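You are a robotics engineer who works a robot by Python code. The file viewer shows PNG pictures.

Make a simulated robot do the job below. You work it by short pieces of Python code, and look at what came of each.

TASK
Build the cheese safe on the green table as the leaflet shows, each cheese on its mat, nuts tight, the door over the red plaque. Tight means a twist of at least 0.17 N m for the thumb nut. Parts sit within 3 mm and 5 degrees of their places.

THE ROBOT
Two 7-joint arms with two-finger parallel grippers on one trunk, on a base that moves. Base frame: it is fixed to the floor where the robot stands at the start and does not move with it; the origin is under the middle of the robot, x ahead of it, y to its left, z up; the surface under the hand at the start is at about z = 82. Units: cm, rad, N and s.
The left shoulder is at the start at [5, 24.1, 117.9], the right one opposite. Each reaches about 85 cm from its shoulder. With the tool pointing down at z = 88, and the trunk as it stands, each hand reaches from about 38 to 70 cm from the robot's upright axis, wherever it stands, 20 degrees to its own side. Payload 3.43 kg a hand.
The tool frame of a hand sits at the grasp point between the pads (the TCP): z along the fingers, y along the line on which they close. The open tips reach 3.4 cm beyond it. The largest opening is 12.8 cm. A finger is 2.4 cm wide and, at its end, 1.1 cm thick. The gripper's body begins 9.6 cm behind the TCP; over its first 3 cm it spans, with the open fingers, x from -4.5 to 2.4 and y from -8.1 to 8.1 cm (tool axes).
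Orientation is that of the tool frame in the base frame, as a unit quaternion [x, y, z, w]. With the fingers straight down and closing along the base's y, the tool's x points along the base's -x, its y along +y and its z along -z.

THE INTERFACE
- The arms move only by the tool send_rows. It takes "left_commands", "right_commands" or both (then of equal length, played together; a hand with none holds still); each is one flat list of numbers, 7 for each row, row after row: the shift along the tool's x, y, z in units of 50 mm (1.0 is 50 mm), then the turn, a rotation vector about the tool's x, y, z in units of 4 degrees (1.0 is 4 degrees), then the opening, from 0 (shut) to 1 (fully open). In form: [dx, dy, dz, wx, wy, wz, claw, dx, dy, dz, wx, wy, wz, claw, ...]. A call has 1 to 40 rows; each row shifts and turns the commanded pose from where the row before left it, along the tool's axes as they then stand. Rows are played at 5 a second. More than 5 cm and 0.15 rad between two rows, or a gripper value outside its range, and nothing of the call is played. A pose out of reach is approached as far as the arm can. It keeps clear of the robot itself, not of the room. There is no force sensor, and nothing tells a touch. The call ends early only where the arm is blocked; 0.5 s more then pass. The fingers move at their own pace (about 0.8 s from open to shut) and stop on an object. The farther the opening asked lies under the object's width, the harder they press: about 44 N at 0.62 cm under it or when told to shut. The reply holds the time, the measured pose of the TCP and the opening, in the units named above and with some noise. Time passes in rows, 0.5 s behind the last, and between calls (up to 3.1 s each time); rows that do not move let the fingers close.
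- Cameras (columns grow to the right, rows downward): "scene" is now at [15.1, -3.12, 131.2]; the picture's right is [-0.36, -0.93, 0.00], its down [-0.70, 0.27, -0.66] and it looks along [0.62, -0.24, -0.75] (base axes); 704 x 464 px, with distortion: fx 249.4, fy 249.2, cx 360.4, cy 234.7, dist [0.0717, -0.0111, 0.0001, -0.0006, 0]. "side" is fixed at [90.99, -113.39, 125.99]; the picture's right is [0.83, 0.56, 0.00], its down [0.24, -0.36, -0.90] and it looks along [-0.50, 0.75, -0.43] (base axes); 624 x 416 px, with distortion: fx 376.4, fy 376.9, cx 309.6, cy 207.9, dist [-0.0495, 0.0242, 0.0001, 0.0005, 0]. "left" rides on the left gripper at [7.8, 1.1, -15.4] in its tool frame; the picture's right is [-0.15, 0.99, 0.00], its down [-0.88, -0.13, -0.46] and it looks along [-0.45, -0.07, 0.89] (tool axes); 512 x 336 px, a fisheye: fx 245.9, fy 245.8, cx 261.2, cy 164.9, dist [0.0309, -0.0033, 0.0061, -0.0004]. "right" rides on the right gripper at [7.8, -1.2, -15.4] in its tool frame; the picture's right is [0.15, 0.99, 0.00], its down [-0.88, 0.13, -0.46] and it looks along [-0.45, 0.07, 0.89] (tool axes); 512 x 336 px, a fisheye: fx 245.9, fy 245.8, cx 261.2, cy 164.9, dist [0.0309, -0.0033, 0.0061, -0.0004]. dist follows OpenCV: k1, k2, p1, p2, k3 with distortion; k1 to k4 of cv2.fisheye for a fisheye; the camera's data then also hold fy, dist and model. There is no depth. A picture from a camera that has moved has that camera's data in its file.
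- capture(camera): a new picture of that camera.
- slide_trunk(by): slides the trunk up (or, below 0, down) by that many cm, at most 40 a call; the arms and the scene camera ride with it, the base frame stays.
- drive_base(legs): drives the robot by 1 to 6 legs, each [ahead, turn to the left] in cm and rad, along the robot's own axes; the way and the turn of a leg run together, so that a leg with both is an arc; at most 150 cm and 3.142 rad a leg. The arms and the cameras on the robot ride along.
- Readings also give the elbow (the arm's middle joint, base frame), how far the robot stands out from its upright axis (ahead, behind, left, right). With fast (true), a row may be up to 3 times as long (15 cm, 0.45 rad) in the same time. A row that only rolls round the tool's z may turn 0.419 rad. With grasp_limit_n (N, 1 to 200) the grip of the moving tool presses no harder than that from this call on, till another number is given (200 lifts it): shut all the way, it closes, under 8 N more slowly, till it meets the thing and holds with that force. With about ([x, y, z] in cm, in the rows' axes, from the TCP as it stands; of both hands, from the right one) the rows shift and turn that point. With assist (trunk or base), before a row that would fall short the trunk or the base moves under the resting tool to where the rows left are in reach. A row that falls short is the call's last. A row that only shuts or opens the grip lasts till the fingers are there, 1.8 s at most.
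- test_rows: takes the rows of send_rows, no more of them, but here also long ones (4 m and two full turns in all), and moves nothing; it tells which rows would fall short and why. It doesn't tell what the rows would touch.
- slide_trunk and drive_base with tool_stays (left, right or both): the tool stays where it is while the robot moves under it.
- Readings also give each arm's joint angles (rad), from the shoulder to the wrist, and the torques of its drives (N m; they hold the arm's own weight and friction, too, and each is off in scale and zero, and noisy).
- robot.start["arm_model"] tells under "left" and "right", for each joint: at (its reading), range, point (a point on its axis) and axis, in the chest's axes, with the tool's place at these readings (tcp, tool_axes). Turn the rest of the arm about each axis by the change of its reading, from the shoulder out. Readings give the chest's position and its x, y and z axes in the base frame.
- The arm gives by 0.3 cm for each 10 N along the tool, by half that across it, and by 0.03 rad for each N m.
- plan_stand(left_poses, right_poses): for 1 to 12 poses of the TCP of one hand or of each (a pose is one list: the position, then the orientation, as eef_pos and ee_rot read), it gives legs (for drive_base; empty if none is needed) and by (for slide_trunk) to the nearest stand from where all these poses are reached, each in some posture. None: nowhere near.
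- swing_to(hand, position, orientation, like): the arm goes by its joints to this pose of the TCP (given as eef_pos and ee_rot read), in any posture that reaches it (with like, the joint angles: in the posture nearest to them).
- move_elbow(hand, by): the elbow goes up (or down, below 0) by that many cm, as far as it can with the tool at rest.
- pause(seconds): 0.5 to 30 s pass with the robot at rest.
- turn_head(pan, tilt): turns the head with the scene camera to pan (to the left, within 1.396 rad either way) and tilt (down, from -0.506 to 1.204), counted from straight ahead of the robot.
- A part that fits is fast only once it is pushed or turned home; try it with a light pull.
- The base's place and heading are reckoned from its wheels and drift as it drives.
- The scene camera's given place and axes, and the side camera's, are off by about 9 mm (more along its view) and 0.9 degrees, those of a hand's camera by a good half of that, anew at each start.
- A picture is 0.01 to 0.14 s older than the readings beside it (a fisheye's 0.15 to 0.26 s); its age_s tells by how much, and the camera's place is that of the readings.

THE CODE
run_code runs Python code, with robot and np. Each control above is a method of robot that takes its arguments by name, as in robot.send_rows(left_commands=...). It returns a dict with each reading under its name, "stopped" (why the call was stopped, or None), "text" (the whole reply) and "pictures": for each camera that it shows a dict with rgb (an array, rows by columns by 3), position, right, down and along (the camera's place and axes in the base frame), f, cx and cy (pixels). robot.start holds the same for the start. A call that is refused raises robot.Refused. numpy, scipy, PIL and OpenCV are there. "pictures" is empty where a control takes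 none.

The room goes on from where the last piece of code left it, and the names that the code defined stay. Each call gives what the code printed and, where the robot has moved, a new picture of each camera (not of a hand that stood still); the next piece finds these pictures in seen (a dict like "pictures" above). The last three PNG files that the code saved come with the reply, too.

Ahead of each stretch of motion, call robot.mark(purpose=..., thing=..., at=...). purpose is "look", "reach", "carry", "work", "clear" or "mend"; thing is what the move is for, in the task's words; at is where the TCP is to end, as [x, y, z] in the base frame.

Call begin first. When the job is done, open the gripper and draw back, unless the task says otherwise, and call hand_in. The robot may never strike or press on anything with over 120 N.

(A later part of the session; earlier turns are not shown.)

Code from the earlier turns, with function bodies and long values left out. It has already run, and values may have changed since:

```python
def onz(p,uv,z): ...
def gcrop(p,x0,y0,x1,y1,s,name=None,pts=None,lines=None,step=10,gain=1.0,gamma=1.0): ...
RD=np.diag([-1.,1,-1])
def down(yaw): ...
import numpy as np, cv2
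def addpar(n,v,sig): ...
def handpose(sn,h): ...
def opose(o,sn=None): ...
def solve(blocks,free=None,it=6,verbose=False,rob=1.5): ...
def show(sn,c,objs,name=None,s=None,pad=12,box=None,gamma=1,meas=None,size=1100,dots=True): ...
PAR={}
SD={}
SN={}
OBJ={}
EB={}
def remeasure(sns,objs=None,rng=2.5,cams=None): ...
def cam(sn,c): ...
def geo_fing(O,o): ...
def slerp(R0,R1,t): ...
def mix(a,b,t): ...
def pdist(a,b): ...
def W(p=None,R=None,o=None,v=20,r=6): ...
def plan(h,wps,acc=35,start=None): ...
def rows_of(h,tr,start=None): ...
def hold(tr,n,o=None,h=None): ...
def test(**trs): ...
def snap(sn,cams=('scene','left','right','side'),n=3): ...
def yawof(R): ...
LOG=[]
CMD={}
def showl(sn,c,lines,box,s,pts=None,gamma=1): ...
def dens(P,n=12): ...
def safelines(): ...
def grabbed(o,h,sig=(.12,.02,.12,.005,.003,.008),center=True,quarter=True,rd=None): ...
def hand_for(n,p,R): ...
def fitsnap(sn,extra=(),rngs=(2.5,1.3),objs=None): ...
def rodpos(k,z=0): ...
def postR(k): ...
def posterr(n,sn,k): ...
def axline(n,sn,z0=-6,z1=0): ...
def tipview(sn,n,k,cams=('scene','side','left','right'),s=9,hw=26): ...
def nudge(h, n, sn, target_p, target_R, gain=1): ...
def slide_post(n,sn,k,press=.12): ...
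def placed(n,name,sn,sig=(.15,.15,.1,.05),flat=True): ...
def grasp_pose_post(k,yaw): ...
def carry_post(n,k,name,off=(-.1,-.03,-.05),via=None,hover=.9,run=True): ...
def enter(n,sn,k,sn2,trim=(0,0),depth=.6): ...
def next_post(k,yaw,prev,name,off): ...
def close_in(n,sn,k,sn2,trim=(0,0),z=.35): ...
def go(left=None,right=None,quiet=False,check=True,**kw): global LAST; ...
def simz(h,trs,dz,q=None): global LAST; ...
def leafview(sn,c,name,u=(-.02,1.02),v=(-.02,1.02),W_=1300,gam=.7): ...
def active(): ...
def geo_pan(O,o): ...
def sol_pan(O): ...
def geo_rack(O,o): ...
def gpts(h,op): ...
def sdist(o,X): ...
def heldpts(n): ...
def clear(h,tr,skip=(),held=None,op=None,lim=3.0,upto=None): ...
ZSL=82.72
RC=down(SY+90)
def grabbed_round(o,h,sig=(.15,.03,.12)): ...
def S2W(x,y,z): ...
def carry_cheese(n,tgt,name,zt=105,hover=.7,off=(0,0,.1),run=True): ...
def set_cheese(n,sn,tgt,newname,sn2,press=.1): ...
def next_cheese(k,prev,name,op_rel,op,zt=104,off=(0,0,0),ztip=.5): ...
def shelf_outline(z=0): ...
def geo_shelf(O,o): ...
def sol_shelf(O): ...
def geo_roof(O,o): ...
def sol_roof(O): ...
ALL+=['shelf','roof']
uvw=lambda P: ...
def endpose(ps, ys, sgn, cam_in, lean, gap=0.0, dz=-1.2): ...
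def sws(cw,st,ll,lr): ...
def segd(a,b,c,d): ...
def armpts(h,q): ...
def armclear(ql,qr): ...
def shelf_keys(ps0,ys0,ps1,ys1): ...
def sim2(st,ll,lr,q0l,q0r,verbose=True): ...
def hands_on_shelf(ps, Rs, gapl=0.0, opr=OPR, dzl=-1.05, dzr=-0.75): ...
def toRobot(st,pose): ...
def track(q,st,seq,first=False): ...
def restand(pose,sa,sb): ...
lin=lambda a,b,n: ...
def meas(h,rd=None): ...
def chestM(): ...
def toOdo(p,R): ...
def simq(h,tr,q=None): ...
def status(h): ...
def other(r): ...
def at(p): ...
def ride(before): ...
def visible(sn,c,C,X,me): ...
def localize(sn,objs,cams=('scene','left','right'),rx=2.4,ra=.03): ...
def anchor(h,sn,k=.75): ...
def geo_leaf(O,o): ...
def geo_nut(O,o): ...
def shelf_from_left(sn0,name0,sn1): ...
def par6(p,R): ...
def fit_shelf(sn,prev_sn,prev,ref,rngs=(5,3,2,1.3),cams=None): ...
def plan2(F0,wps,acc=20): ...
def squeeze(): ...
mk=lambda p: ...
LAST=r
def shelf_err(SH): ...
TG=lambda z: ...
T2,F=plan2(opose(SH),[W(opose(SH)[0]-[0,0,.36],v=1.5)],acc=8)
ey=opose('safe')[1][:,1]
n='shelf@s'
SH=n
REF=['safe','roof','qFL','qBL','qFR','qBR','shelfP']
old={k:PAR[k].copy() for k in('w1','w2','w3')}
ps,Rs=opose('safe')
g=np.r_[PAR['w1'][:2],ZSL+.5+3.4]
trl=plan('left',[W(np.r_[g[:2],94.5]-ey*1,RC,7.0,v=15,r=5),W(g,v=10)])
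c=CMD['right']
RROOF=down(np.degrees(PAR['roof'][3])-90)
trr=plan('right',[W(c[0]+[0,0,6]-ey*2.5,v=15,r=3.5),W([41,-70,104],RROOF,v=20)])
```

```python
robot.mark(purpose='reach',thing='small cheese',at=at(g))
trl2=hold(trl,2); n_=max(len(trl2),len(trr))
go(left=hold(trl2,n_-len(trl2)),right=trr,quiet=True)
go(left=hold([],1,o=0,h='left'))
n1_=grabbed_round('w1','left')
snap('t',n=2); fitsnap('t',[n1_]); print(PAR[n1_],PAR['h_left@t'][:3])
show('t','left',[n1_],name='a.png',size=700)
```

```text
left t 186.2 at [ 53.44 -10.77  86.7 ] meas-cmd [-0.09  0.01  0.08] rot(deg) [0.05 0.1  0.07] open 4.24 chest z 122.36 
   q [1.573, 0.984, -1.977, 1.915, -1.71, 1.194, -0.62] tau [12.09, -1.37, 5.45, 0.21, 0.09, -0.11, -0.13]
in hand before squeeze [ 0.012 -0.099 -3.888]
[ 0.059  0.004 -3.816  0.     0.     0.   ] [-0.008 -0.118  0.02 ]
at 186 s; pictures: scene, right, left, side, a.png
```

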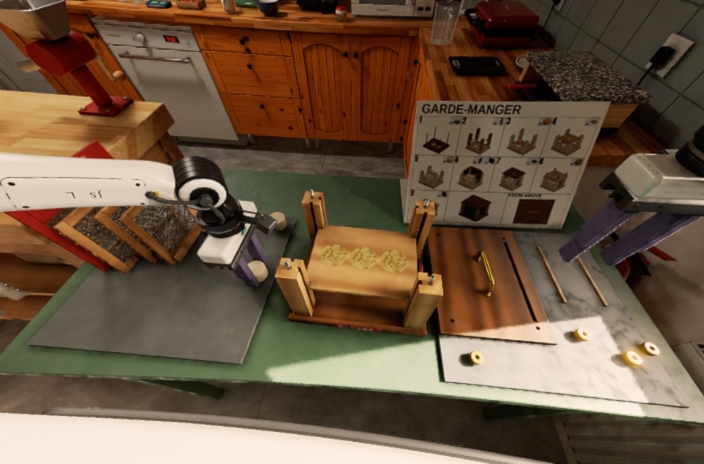

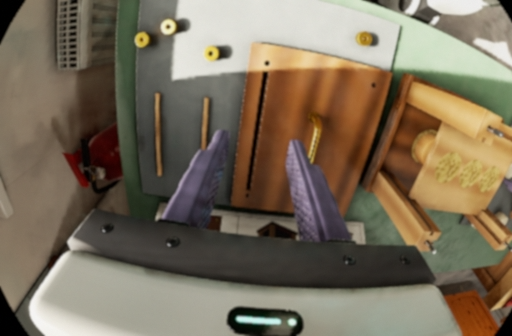

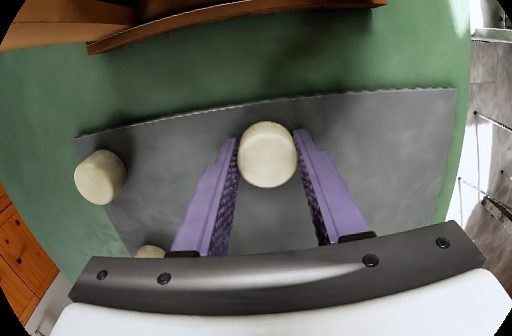

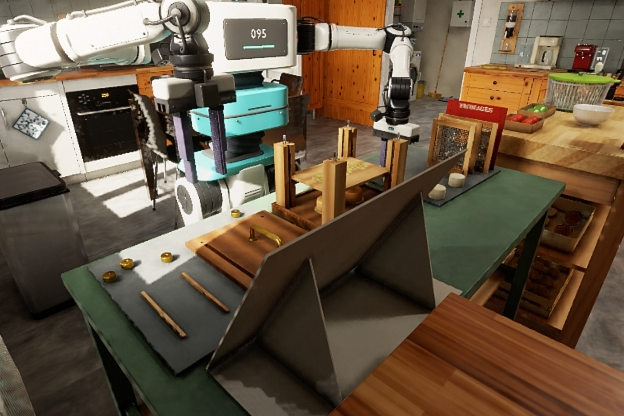

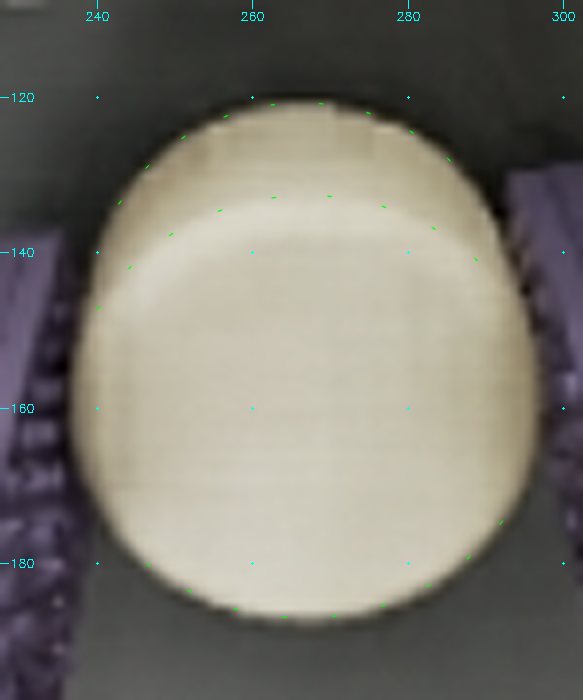

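```python
def mat(i):
    p,R=opose('shelfP'); q=p+R@[i*PAR['dshelf'][5],0,0]; return q+ey*.06+[0,0,.13]
print(PAR['dshelf'],mat(-1),mat(0),mat(1))
def carry_small(n,tgt,zt=99.5,hover=.7,via=None):
    hp,hR=hand_for(n,tgt+[0,0,hover],RC@RD); c=CMD['left']; l=Rs.T@(hp-ps)
    wps=[W(c[0]+[0,0,zt-c[0][2]]*np.array([0,0,.75]),r=6)]+[W(S2W(0,18,zt),hR,r=6),W(S2W(l[0],l[1],zt),r=2.2),W(hp,v=10)]
    tr=plan('left',wps); simq('left',tr); res=clear('left',tr,held=n,op=LAST['left_opening'])
    assert all(v[0]>.9 or k[1]=='shelfP' for k,v in res.items())
    robot.mark(purpose='carry',thing='small cheese',at=at(hp-[0,0,hover])); go(left=hold(tr,1))
carry_small(n1_,mat(-1))
snap('u',cams=('scene','left'),n=2); fitsnap('u',[n1_]); print(opose(n1_,'u')[0]-mat(-1),PAR[n1_],PAR['h_left@u'][:3])
show('u','left',[n1_,'shelfP'],name='a.png',size=900)
```

```text
[10.809  7.835  9.397  6.431  0.688  6.199  2.667] [ 48.097 -40.915  92.505] [ 49.458 -34.867  92.511] [ 50.819 -28.819  92.516]
 sim left rows 14 maxerr 0.00 margins [1.2  0.52 0.6  0.53 1.16 0.56 2.37] end [ 1.68  0.11 -1.76  1.55 -1.46  1.4  -0.16]
 clearances [(('held', 'shelfP'), (0.9, 13)), (('fing', 'shelfP'), (1.2, 13)), (('body', 'qFL'), (2.2, 0)), (('fing', 'qFL'), (2.7, 6)), (('fing', 'qBL'), (2.8, 6)), (('fing', 'qFR'), (2.9, 13)), (('fing', 'qBR'), (2.9, 13))]
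left t 189.4 at [ 48.13 -41.12  97.09] meas-cmd [ 0.05 -0.15  0.07] rot(deg) [0.11 0.15 0.09] open 4.24 chest z 122.6 
   q [1.679, 0.108, -1.759, 1.539, -1.452, 1.401, -0.166] tau [16.88, 0.28, 6.7, -0.56, 0.05, -0.08, -0.07]
[ 0.006 -0.207  0.873] [ 0.067  0.009 -3.84   0.     0.     0.   ] [-0.023 -0.075  0.103]
at 189 s; pictures: scene, left, side, a.png
```

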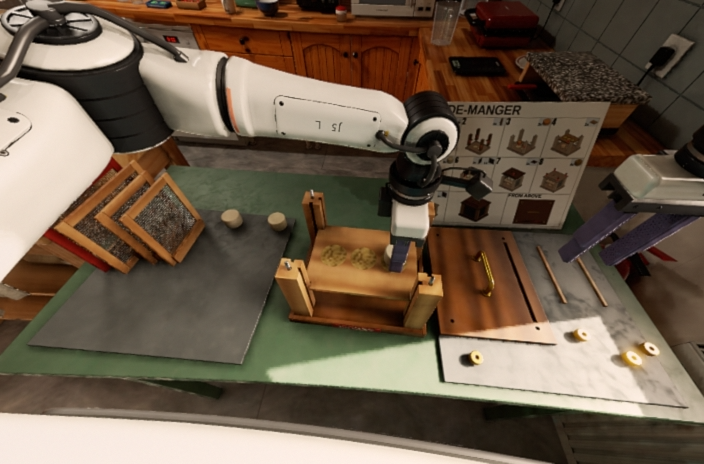

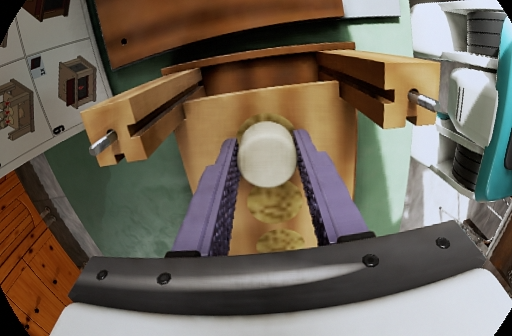

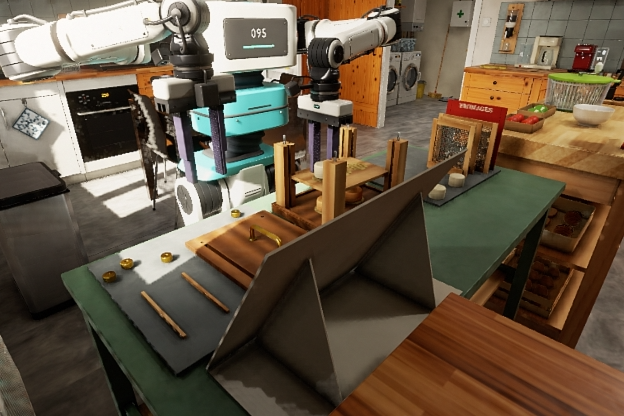

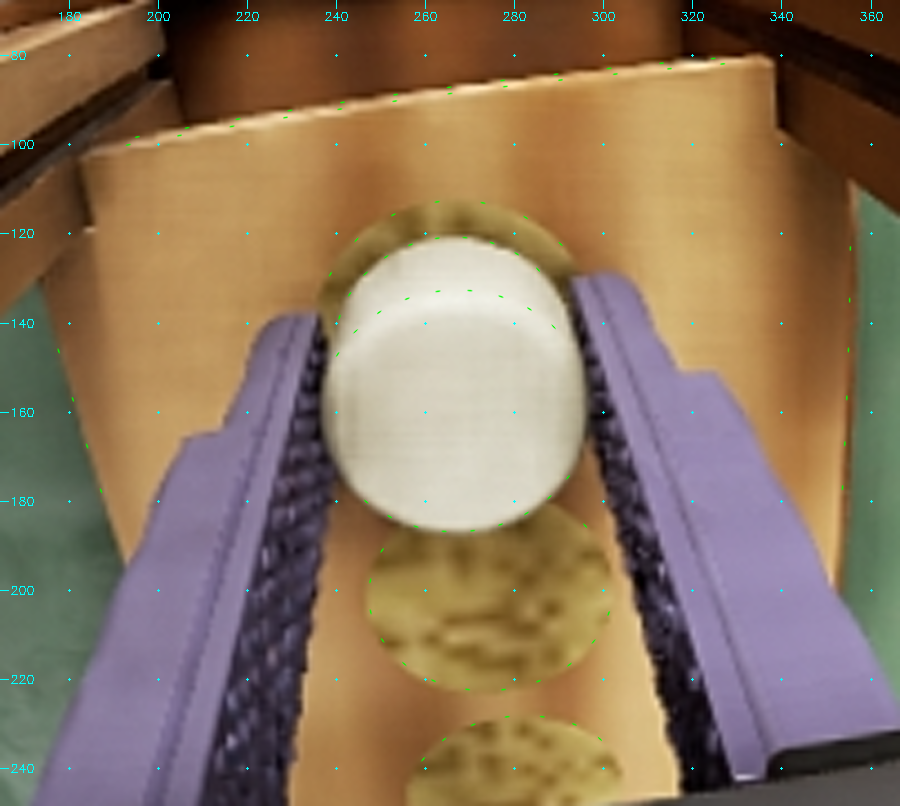

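```python
set_cheese(n1_,'u',mat(-1),'mR','v',press=.1)
show('v','left',['mR','shelfP'],name='a.png',size=900)
```

```text
left t 190.5 at [ 48.09 -40.83  96.56] meas-cmd [ 0.01 -0.06  0.51] rot(deg) [0.02 0.02 0.09] open 4.24 chest z 122.61 
   q [1.672, 0.117, -1.766, 1.552, -1.464, 1.391, -0.161] tau [14.27, -0.27, 4.79, -0.59, -0.02, -0.23, -0.09]
set at [0.049 0.094 0.119]
at 191 s; pictures: scene, left, side, a.png
```

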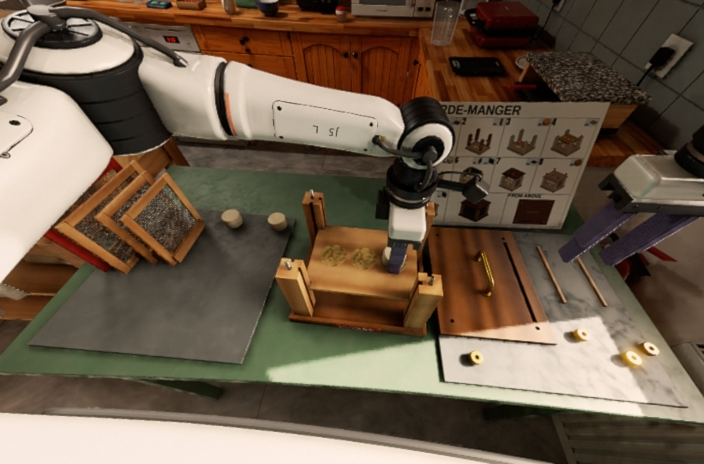

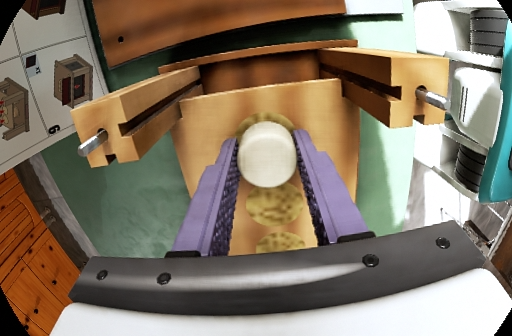

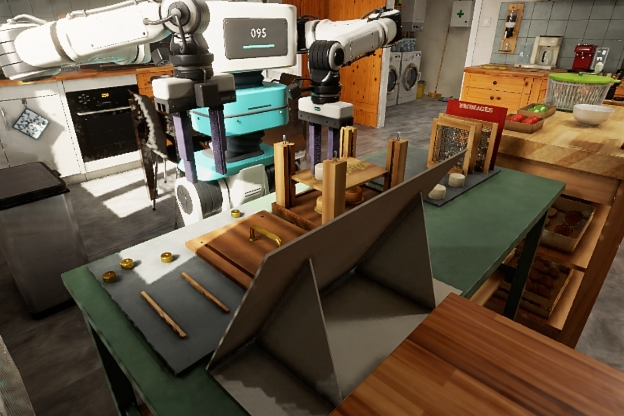

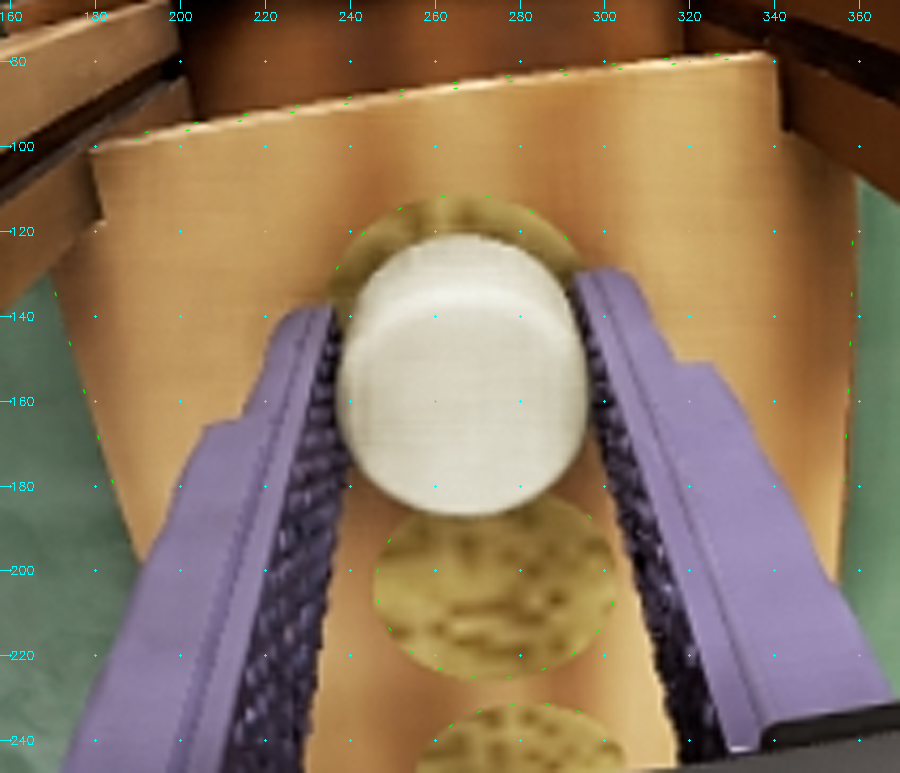

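```python
def mat(i):
    p,R=opose('shelfP'); q=p+R@[i*PAR['dshelf'][5],0,0]; return q+ey*.03+[0,0,.28]
def next_small(k,op_rel=6.2,op=6.8,zt=100.3):
    c=CMD['left']; g=np.r_[PAR[k][:2],ZSL+.5+3.4]+[0,.05,-.05]; l=Rs.T@(c[0]-ps); dz=meas('left')[0][2]-c[0][2]-.08
    rel=(c[0]+[0,0,dz],c[1],op_rel); CMD['left']=rel
    tr=plan('left',[W(S2W(l[0],l[1],zt),r=2),W(S2W(0,18,zt),RC,op,r=4),W(g+[0,0,9],r=6),W(g,v=12)]); simq('left',tr); res=clear('left',tr); CMD['left']=c
    assert all(v[0]>.6 or k_[1] in('safe','shelfP') for k_,v in res.items())
    robot.mark(purpose='clear',thing='small cheese',at=at(S2W(l[0],l[1],zt)))
    go(left=[rel],quiet=True)
    robot.mark(purpose='reach',thing='small cheese',at=at(g))
    go(left=hold(hold(tr,1),1,o=0))
next_small('w3')
n2_=grabbed_round('w3','left')
snap('w',cams=('scene','left'),n=2); fitsnap('w',[n2_,'mR']); print(PAR[n2_],PAR['h_left@w'][:3],Rs.T@(PAR['mR']-mat(-1)))
show('w','left',[n2_],name='a.png',size=600); show('w','scene',['mR','shelfP'],name='b.png',size=800)
```

```text
sim left rows 17 maxerr 0.00 margins [1.19 0.52 0.75 0.59 1.34 0.55 1.96] end [ 1.46  0.62 -1.81  1.15 -1.53  1.26 -1.04]
 clearances [(('fing', 'mR'), (0.9, 1)), (('fing', 'shelfP'), (1.0, 0)), (('body', 'qBL'), (1.0, 16)), (('fing', 'w3'), (1.3, 16)), (('fing', 'qFL'), (1.7, 6)), (('fing', 'qBL'), (1.7, 7)), (('fing', 'qFR'), (2.2, 0)), (('fing', 'qBR'), (2.3, 0))]
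left t 197.3 at [ 68.58 -13.89  86.7 ] meas-cmd [-0.01  0.09  0.13] rot(deg) [ 0.12 -0.02  0.01] open 4.27 chest z 122.95 
   q [1.459, 0.618, -1.812, 1.154, -1.532, 1.257, -1.035] tau [18.69, -0.2, 5.77, -0.24, 0.06, 0.0, -0.05]
in hand before squeeze [-0.143 -0.044 -3.855]
[-0.104 -0.    -3.765  0.     0.     0.   ] [ 0.004 -0.072 -0.081] [ 0.004  0.136 -0.021]
at 197 s; pictures: scene, left, side, a.png, b.png
```

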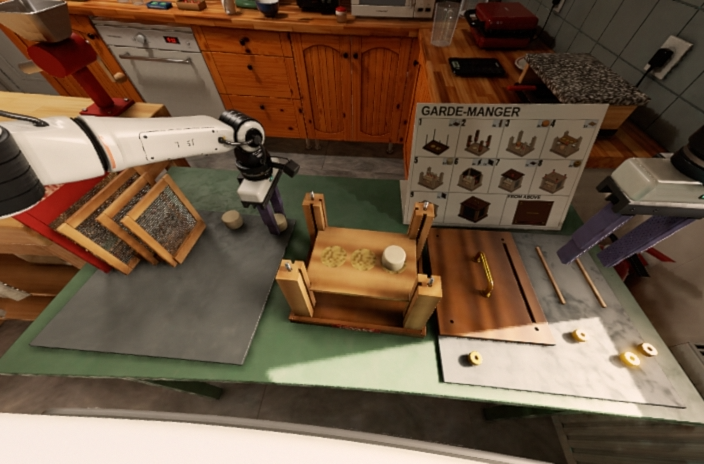

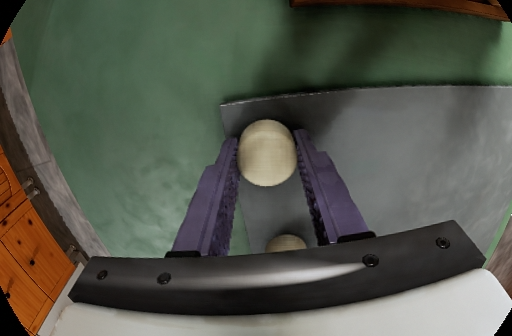

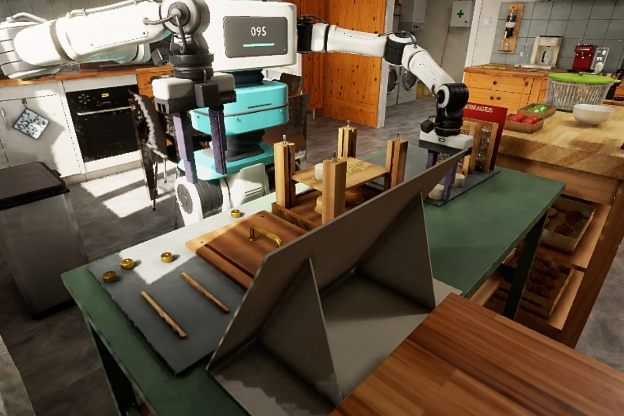

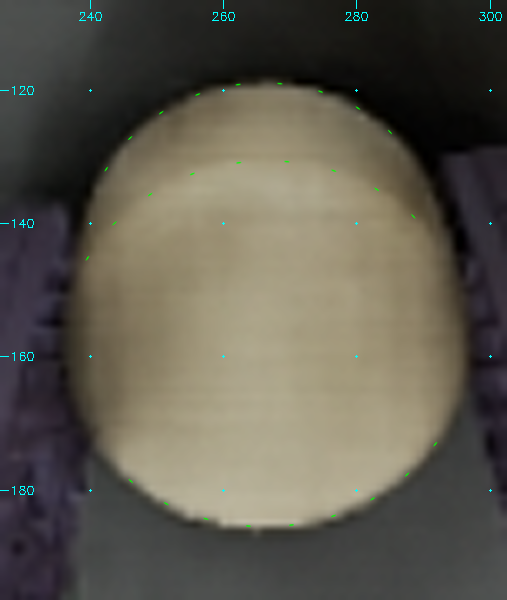

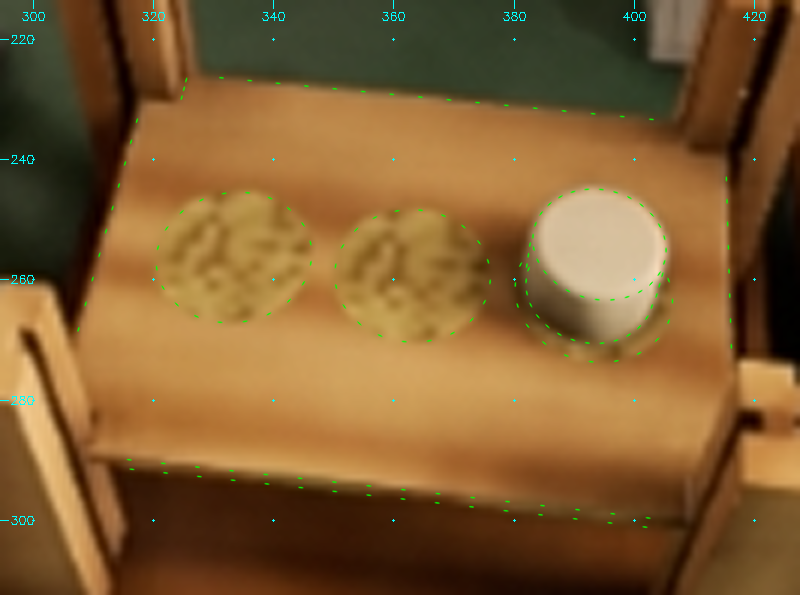

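```python
carry_small(n2_,mat(0))
snap('x',cams=('scene','left'),n=2); fitsnap('x',[n2_]); e=opose(n2_,'x')[0]-mat(0); print(e,PAR[n2_],PAR['h_left@x'][:3])
assert np.abs(e[:2]).max()<.5 and .4<e[2]<1.1
def set_small(n,sn,tgt,newname,sn2,press=.1,gain=.75):
    e=opose(n,sn)[0]-tgt; c=CMD['left']
    go(left=hold(plan('left',[W(c[0]-e*[gain,gain,.5],v=2.5,r=.1),W(c[0]-e*[gain,gain,1]-[0,0,press],v=2)]),1))
    snap(sn2,cams=('scene','left'),n=2); fitsnap(sn2,[]); print('set at',opose(n,sn2)[0]-tgt)
    placed(n,newname,sn2,sig=(.15,.15,.15))
set_small(n2_,'x',mat(0),'mM','y')
show('y','left',['mM','mR','shelfP'],name='a.png',size=800)
```

```text
sim left rows 14 maxerr 0.00 margins [1.26 0.72 0.76 0.6  1.33 0.54 1.97] end [ 1.66  0.31 -1.74  1.71 -1.51  1.42 -0.19]
 clearances [(('held', 'shelfP'), (1.1, 13)), (('body', 'qBL'), (1.2, 0)), (('fing', 'shelfP'), (1.3, 13)), (('held', 'mR'), (1.8, 13)), (('fing', 'qBL'), (2.5, 8)), (('fing', 'qFL'), (2.7, 8))]
left t 200.5 at [ 49.39 -34.83  97.25] meas-cmd [-0.09 -0.04  0.13] rot(deg) [ 0.1  -0.07  0.01] open 4.25 chest z 123.02 
   q [1.686, 0.309, -1.773, 1.712, -1.485, 1.393, -0.192] tau [16.29, 0.43, 6.42, -0.47, 0.0, -0.09, -0.03]
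[-0.01  -0.108  1.106] [-0.106  0.    -3.777  0.     0.     0.   ] [ 0.043 -0.091  0.262]
Traceback (most recent call last):
  File "code86", line 3, in <module>
    assert np.abs(e[:2]).max()<.5 and .4<e[2]<1.1
           ^^^^^^^^^^^^^^^^^^^^^^^^^^^^^^^^^^^^^^
AssertionError
at 200 s; pictures: scene, left, side
```

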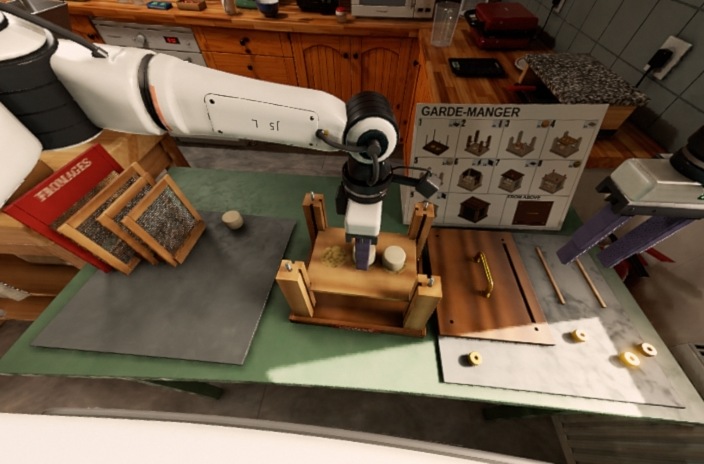

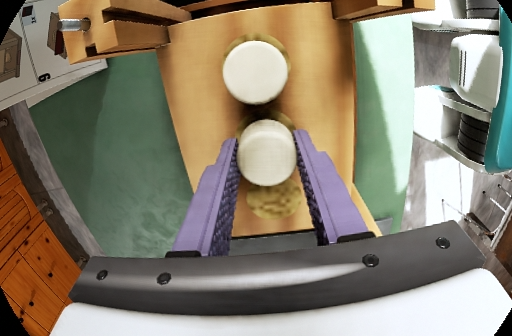

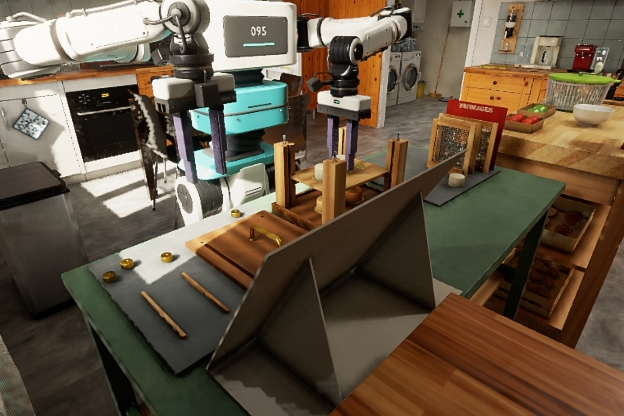

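```python
def set_small(n,sn,tgt,newname,sn2,press=.08,gain=.75):
    e=opose(n,sn)[0]-tgt; c=CMD['left']; e[2]=meas('left')[0][2]-(96.56-3.84-PAR[n][2]); print('e',e)
    go(left=hold(plan('left',[W(c[0]-e*[gain,gain,.5],v=2.5,r=.1),W(c[0]-e*[gain,gain,1]-[0,0,press],v=2)]),1))
    snap(sn2,cams=('scene','left'),n=2); fitsnap(sn2,[]); e=opose(n,sn2)[0]-tgt; print('set at',e,PAR['h_left@'+sn2][:3])
    placed(n,newname,sn2,sig=(.15,.15,.15)); return e
e=set_small(n2_,'x',mat(0),'mM','y')
show('y','left',['mM','mR','shelfP'],name='a.png',size=800)
assert np.abs(e[:2]).max()<.2 and meas('left')[0][2]-CMD['left'][0][2]>.13
next_small('w2')
n3_=grabbed_round('w2','left')
snap('z',cams=('scene','left'),n=2); fitsnap('z',[n3_,'mM']); print(PAR[n3_],PAR['h_left@z'][:3],Rs.T@(PAR['mM']-mat(0)))
show('z','scene',['mR','mM','shelfP'],name='b.png',size=800)
```

```text
e [-0.01  -0.108  0.757]
left t 201.3 at [ 49.36 -34.78  96.52] meas-cmd [-0.12 -0.07  0.23] rot(deg) [ 0.08 -0.04  0.02] open 4.25 chest z 123.03 
   q [1.672, 0.311, -1.782, 1.712, -1.499, 1.381, -0.192] tau [15.74, -0.04, 6.01, -0.65, 0.03, 0.0, -0.1]
set at [ 0.018 -0.049  0.034] [ 0.062 -0.087 -0.041]
 sim left rows 17 maxerr 0.00 margins [1.21 0.72 0.76 0.59 1.37 0.55 1.66] end [ 1.44  0.78 -1.79  1.02 -1.49  1.25 -1.34]
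 clearances [(('fing', 'mM'), (0.9, 0)), (('fing', 'shelfP'), (1.0, 0)), (('fing', 'w2'), (1.3, 16)), (('fing', 'qFL'), (1.7, 5)), (('fing', 'qBL'), (1.7, 5))]
left t 209.1 at [70.57 -2.04 86.69] meas-cmd [-0.21  0.01  0.12] rot(deg) [ 0.2   0.14 -0.06] open 4.31 chest z 122.77 
   q [1.449, 0.785, -1.803, 1.037, -1.484, 1.257, -1.33] tau [17.79, 0.41, 5.18, -0.42, 0.09, 0.0, -0.01]
in hand before squeeze [-0.024 -0.227 -3.865]
[-0.084 -0.045 -3.818  0.     0.     0.   ] [ 0.077 -0.009 -0.052] [ 0.007 -0.054 -0.019]
at 209 s; pictures: scene, left, side, a.png, b.png
```

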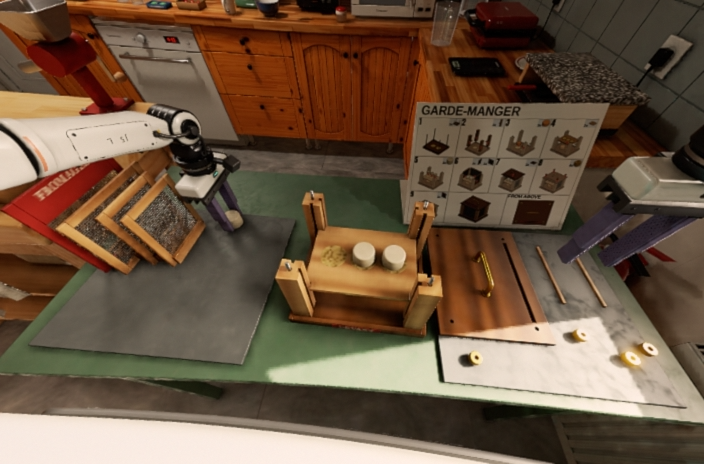

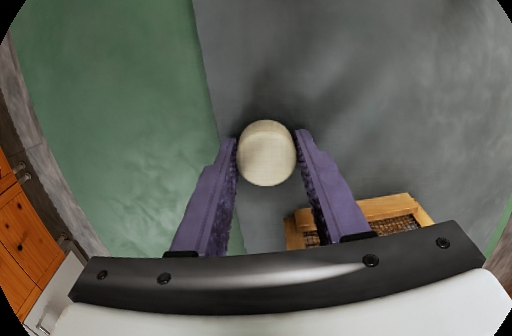

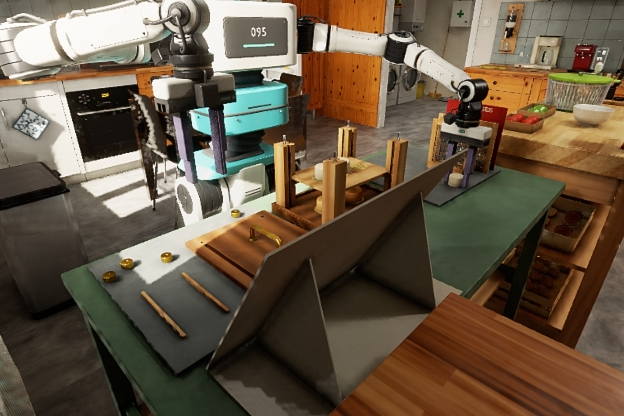

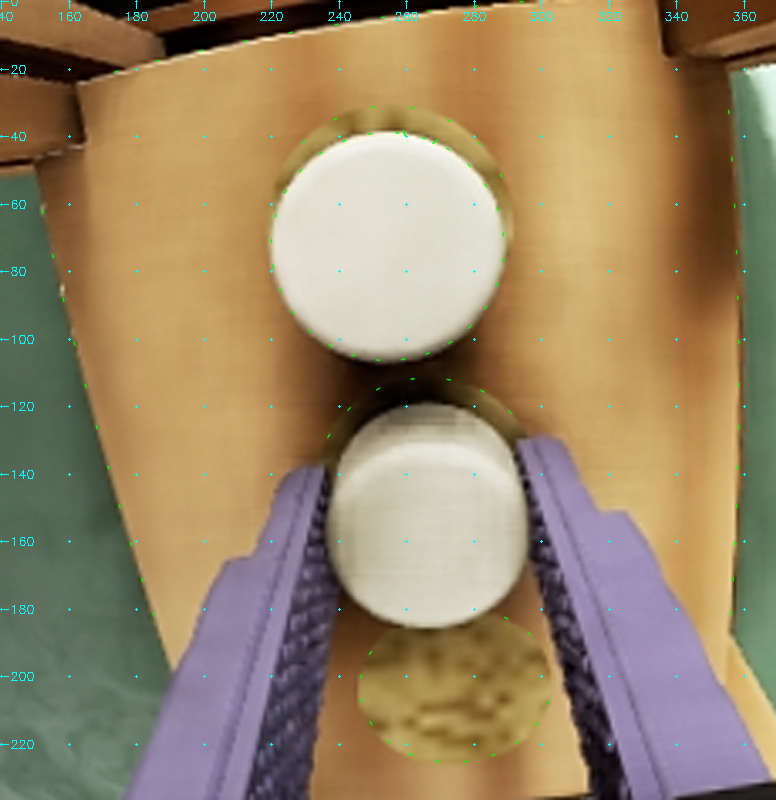

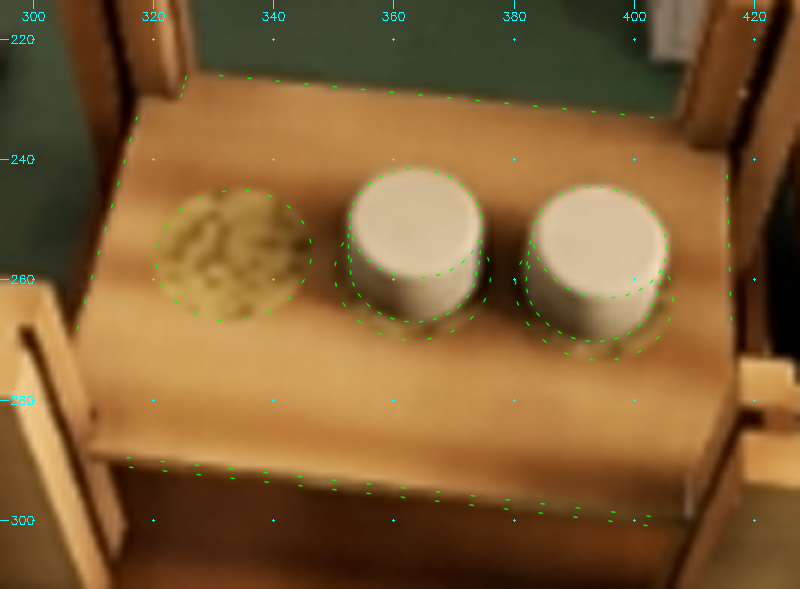

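```python
carry_small(n3_,mat(1)+ey*.04)
snap('A1',cams=('scene','left'),n=2); fitsnap('A1',[n3_]); e=opose(n3_,'A1')[0]-mat(1); print(e,PAR[n3_],PAR['h_left@A1'][:3])
assert np.abs(e[:2]).max()<.5 and .4<e[2]<1.3
e=set_small(n3_,'A1',mat(1)+ey*.04,'mL','A2')
show('A2','left',['mL','mM','mR','shelfP'],name='a.png',size=800)
```

```text
sim left rows 14 maxerr 0.00 margins [1.26 0.91 0.77 0.59 1.34 0.53 1.67] end [ 1.66  0.51 -1.74  1.83 -1.53  1.43 -0.27]
 clearances [(('held', 'shelfP'), (1.1, 13)), (('fing', 'shelfP'), (1.4, 13)), (('held', 'mM'), (2.0, 12)), (('fing', 'qBL'), (2.6, 9)), (('fing', 'qFL'), (2.7, 10))]
left t 212.6 at [ 50.79 -28.74  97.39] meas-cmd [-0.   -0.03  0.21] rot(deg) [0.24 0.05 0.14] open 0.96 chest z 122.61 
   q [1.714, 0.499, -1.792, 1.833, -1.487, 1.396, -0.262] tau [15.51, -0.54, 6.06, -0.57, 0.06, 0.03, 0.02]
[-0.048 -0.058  0.807] [-0.084 -0.042 -3.817  0.     0.     0.   ] [-0.095 -0.107 -0.06 ]
e [-0.057 -0.098  0.856]
left t 213.7 at [ 50.85 -28.63  96.27] meas-cmd [0.01 0.01 0.02] rot(deg) [0.37 0.09 0.19] open 0.02 chest z 122.61 
   q [1.695, 0.499, -1.805, 1.827, -1.506, 1.381, -0.264] tau [15.88, 0.18, 6.57, -0.24, 0.05, -0.03, 0.0]
set at [ 0.057 -0.083 -0.063] [ 0.047 -0.205  0.126]
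at 214 s; pictures: scene, left, side, a.png
```

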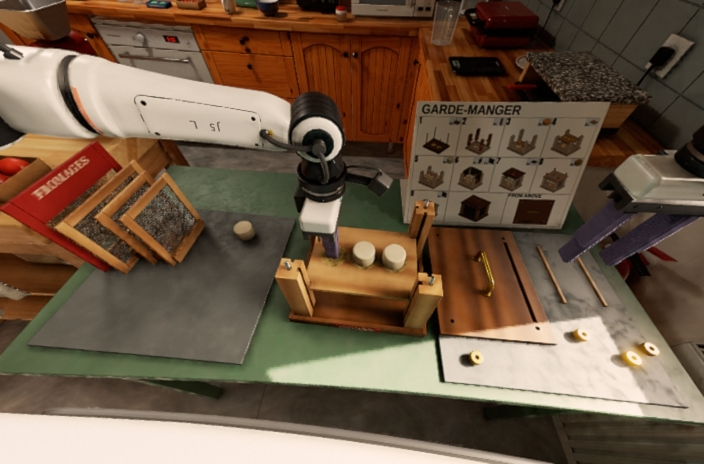

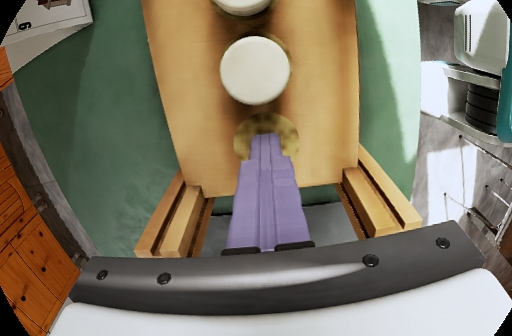

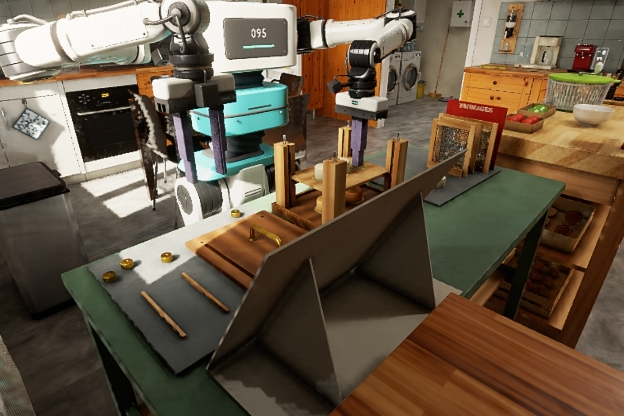

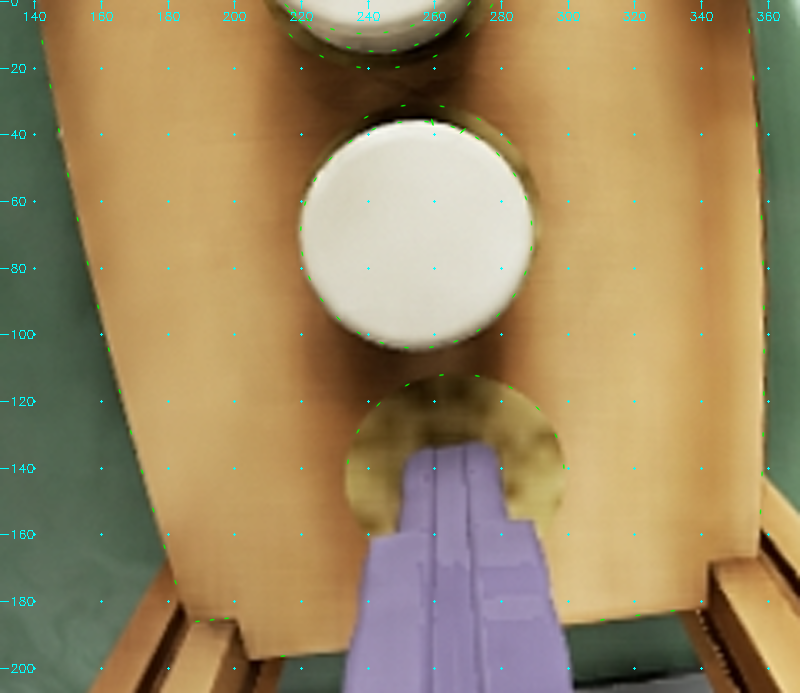

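```python
snap('A3',cams=('scene','side','left'),n=3)
C=cam('A3','scene'); print(onz(C,(244.5,227.5),85.6))
gcrop(C,220,205,270,255,14,'a.png'); gcrop(cam('A3','side'),420,160,470,210,14,'b.png')
for t,trs,r in LOG[-6:]: print(t,r['left_opening'],len(trs['left']))
```

```text
[65.993 -6.515 85.6  ]
200.5 4.25 15
201.3 4.25 4
202.2 6.14 1
209.1 4.31 19
212.6 0.96 15
213.7 0.02 4
at 214 s; pictures: a.png, b.png
```

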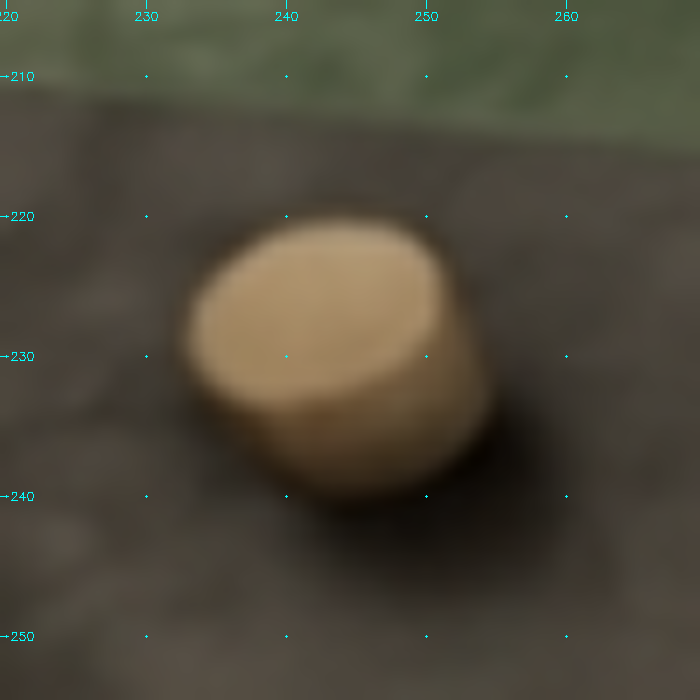

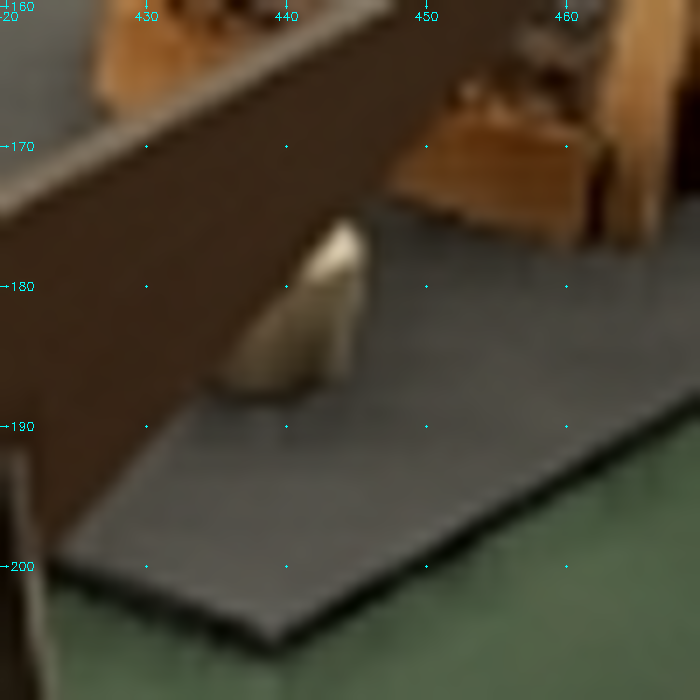

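```python
ALL[ALL.index('mL')]='w2b'
for k in list(EB):
    if k[0] in('A1','A2') and k[2] in(n3_,'mL'): EB.pop(k)
for s_ in('A1','A2','A3'): SN[s_]['objs']=[o for o in SN[s_]['objs'] if o not in(n3_,'mL')]+['w2b']
p0=onz(cam('A3','scene'),(242.3,227),85.7); addpar('w2b',[p0[0],p0[1],82.83],[1,1,.03]); OBJ['w2b']=dict(OBJ['w1'],par=['w2b','dsmall'])
fitsnap('A3',[],objs=['safe','roof','qFL','qFR','qBR','s1','s2','bk','dr'])
for rg in(3,2,1.3):
    remeasure(['A1','A2','A3'],['w2b'],rng=rg); solve([b for b in EB.values() if b['o']=='w2b'],free=lambda n:n=='w2b',it=5)
print(PAR['w2b'],SD['w2b'],p0)
show('A3','scene',['w2b'],name='a.png',size=600)
c=CMD['left']; g=np.r_[PAR['w2b'][:2],ZSL+.4+3.4]+[0,.05,-.1]; l=Rs.T@(c[0]-ps)
tr=plan('left',[W(S2W(l[0],l[1]+1,99.5),r=2),W(S2W(0,18,99.5),RC,4,r=4),W(g+[0,0,9],o=7.2,r=6),W(g,v=12)]); simq('left',tr); res=clear('left',tr)
```

```text
[66.276 -5.935 82.824] [0.021 0.017 0.022] [66.125 -5.998 85.7  ]
 sim left rows 14 maxerr 0.00 margins [1.2  0.91 0.73 0.58 1.31 0.56 1.91] end [ 1.48  0.85 -1.83  1.33 -1.55  1.23 -1.09]
 clearances [(('fing', 'shelfP'), (0.7, 0)), (('fing', 'w2b'), (1.5, 13))]
at 214 s; pictures: a.png
```

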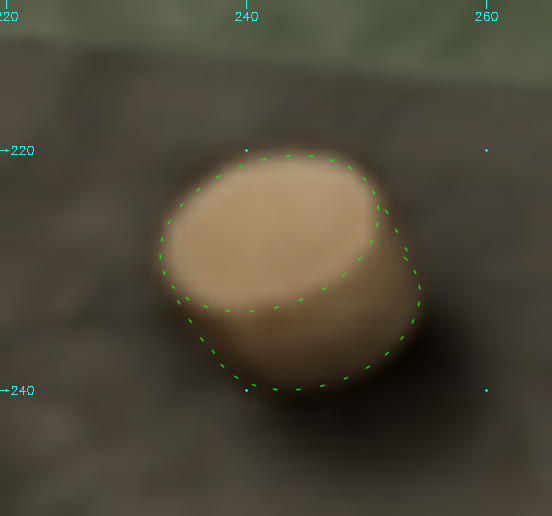

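```python
robot.mark(purpose='mend',thing='small cheese',at=at(g))
go(left=hold(tr,1),grasp_limit_n=14)
snap('A4',cams=('scene','left'),n=2); fitsnap('A4',['w2b']); hp,hR=handpose('A4','left'); print(PAR['w2b'],(hR@RD).T@(PAR['w2b']-hp))
show('A4','left',['w2b'],name='a.png',size=600)
```

```text
left t 217.0 at [66.08 -5.85 86.56] meas-cmd [-0.19  0.03  0.14] rot(deg) [ 0.24 -0.09  0.02] open 7.15 chest z 122.72 
   q [1.499, 0.853, -1.873, 1.339, -1.539, 1.215, -1.089] tau [17.35, 0.67, 6.07, 0.08, 0.01, -0.02, -0.01]
[66.251 -5.962 82.85 ] [-0.178 -0.091 -3.679]
at 217 s; pictures: scene, left, side, a.png
```

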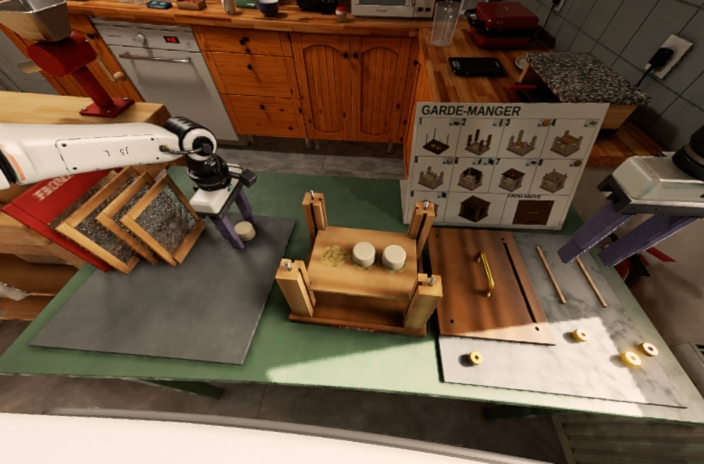

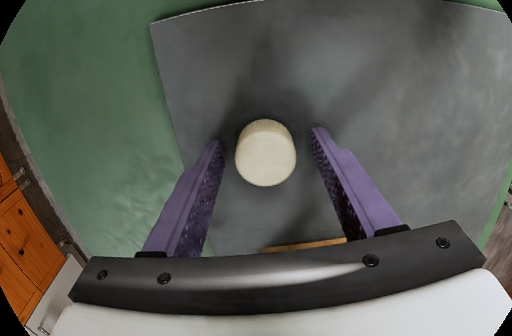

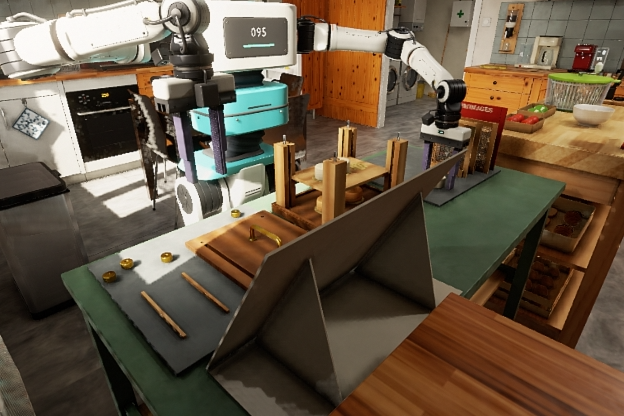

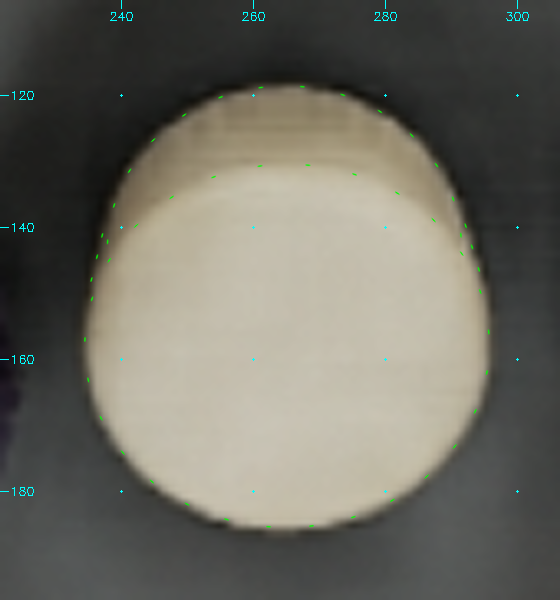

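```python
go(left=hold([],2,o=0,h='left'))
n3_=grabbed_round('w2b','left')
snap('A5',cams=('scene','left'),n=6); fitsnap('A5',[n3_]); print(PAR[n3_])
from PIL import Image
def enh(sn,c,box,s=7,lo=None,hi=None):
    im=cam(sn,c)['rgb'].astype(np.float32)[box[1]:box[3],box[0]:box[2]]; im=cv2.resize(im,None,fx=s,fy=s,interpolation=cv2.INTER_CUBIC)
    g=im.mean(2); hi_=np.percentile(g,99); return np.clip((im-hi_*(lo or .55))/(hi_*(1.08-(lo or .55)))*255,0,255).astype(np.uint8)
b=(230,112,302,192)
Image.fromarray(np.hstack([enh(s_,'left',b,5) for s_ in('t','w','z','A5')])).save('a.png')
```

```text
left t 219.6 at [66.09 -5.83 86.61] meas-cmd [-0.18  0.06  0.19] rot(deg) [-0.06 -0.11 -0.1 ] open 4.27 chest z 122.72 
   q [1.499, 0.857, -1.871, 1.339, -1.534, 1.213, -1.096] tau [16.63, 0.15, 5.91, -0.43, 0.04, 0.03, -0.07]
in hand before squeeze [-0.094 -0.174 -3.759]
[-0.192 -0.001 -3.684  0.     0.     0.   ]
at 220 s; pictures: scene, left, side, a.png
```

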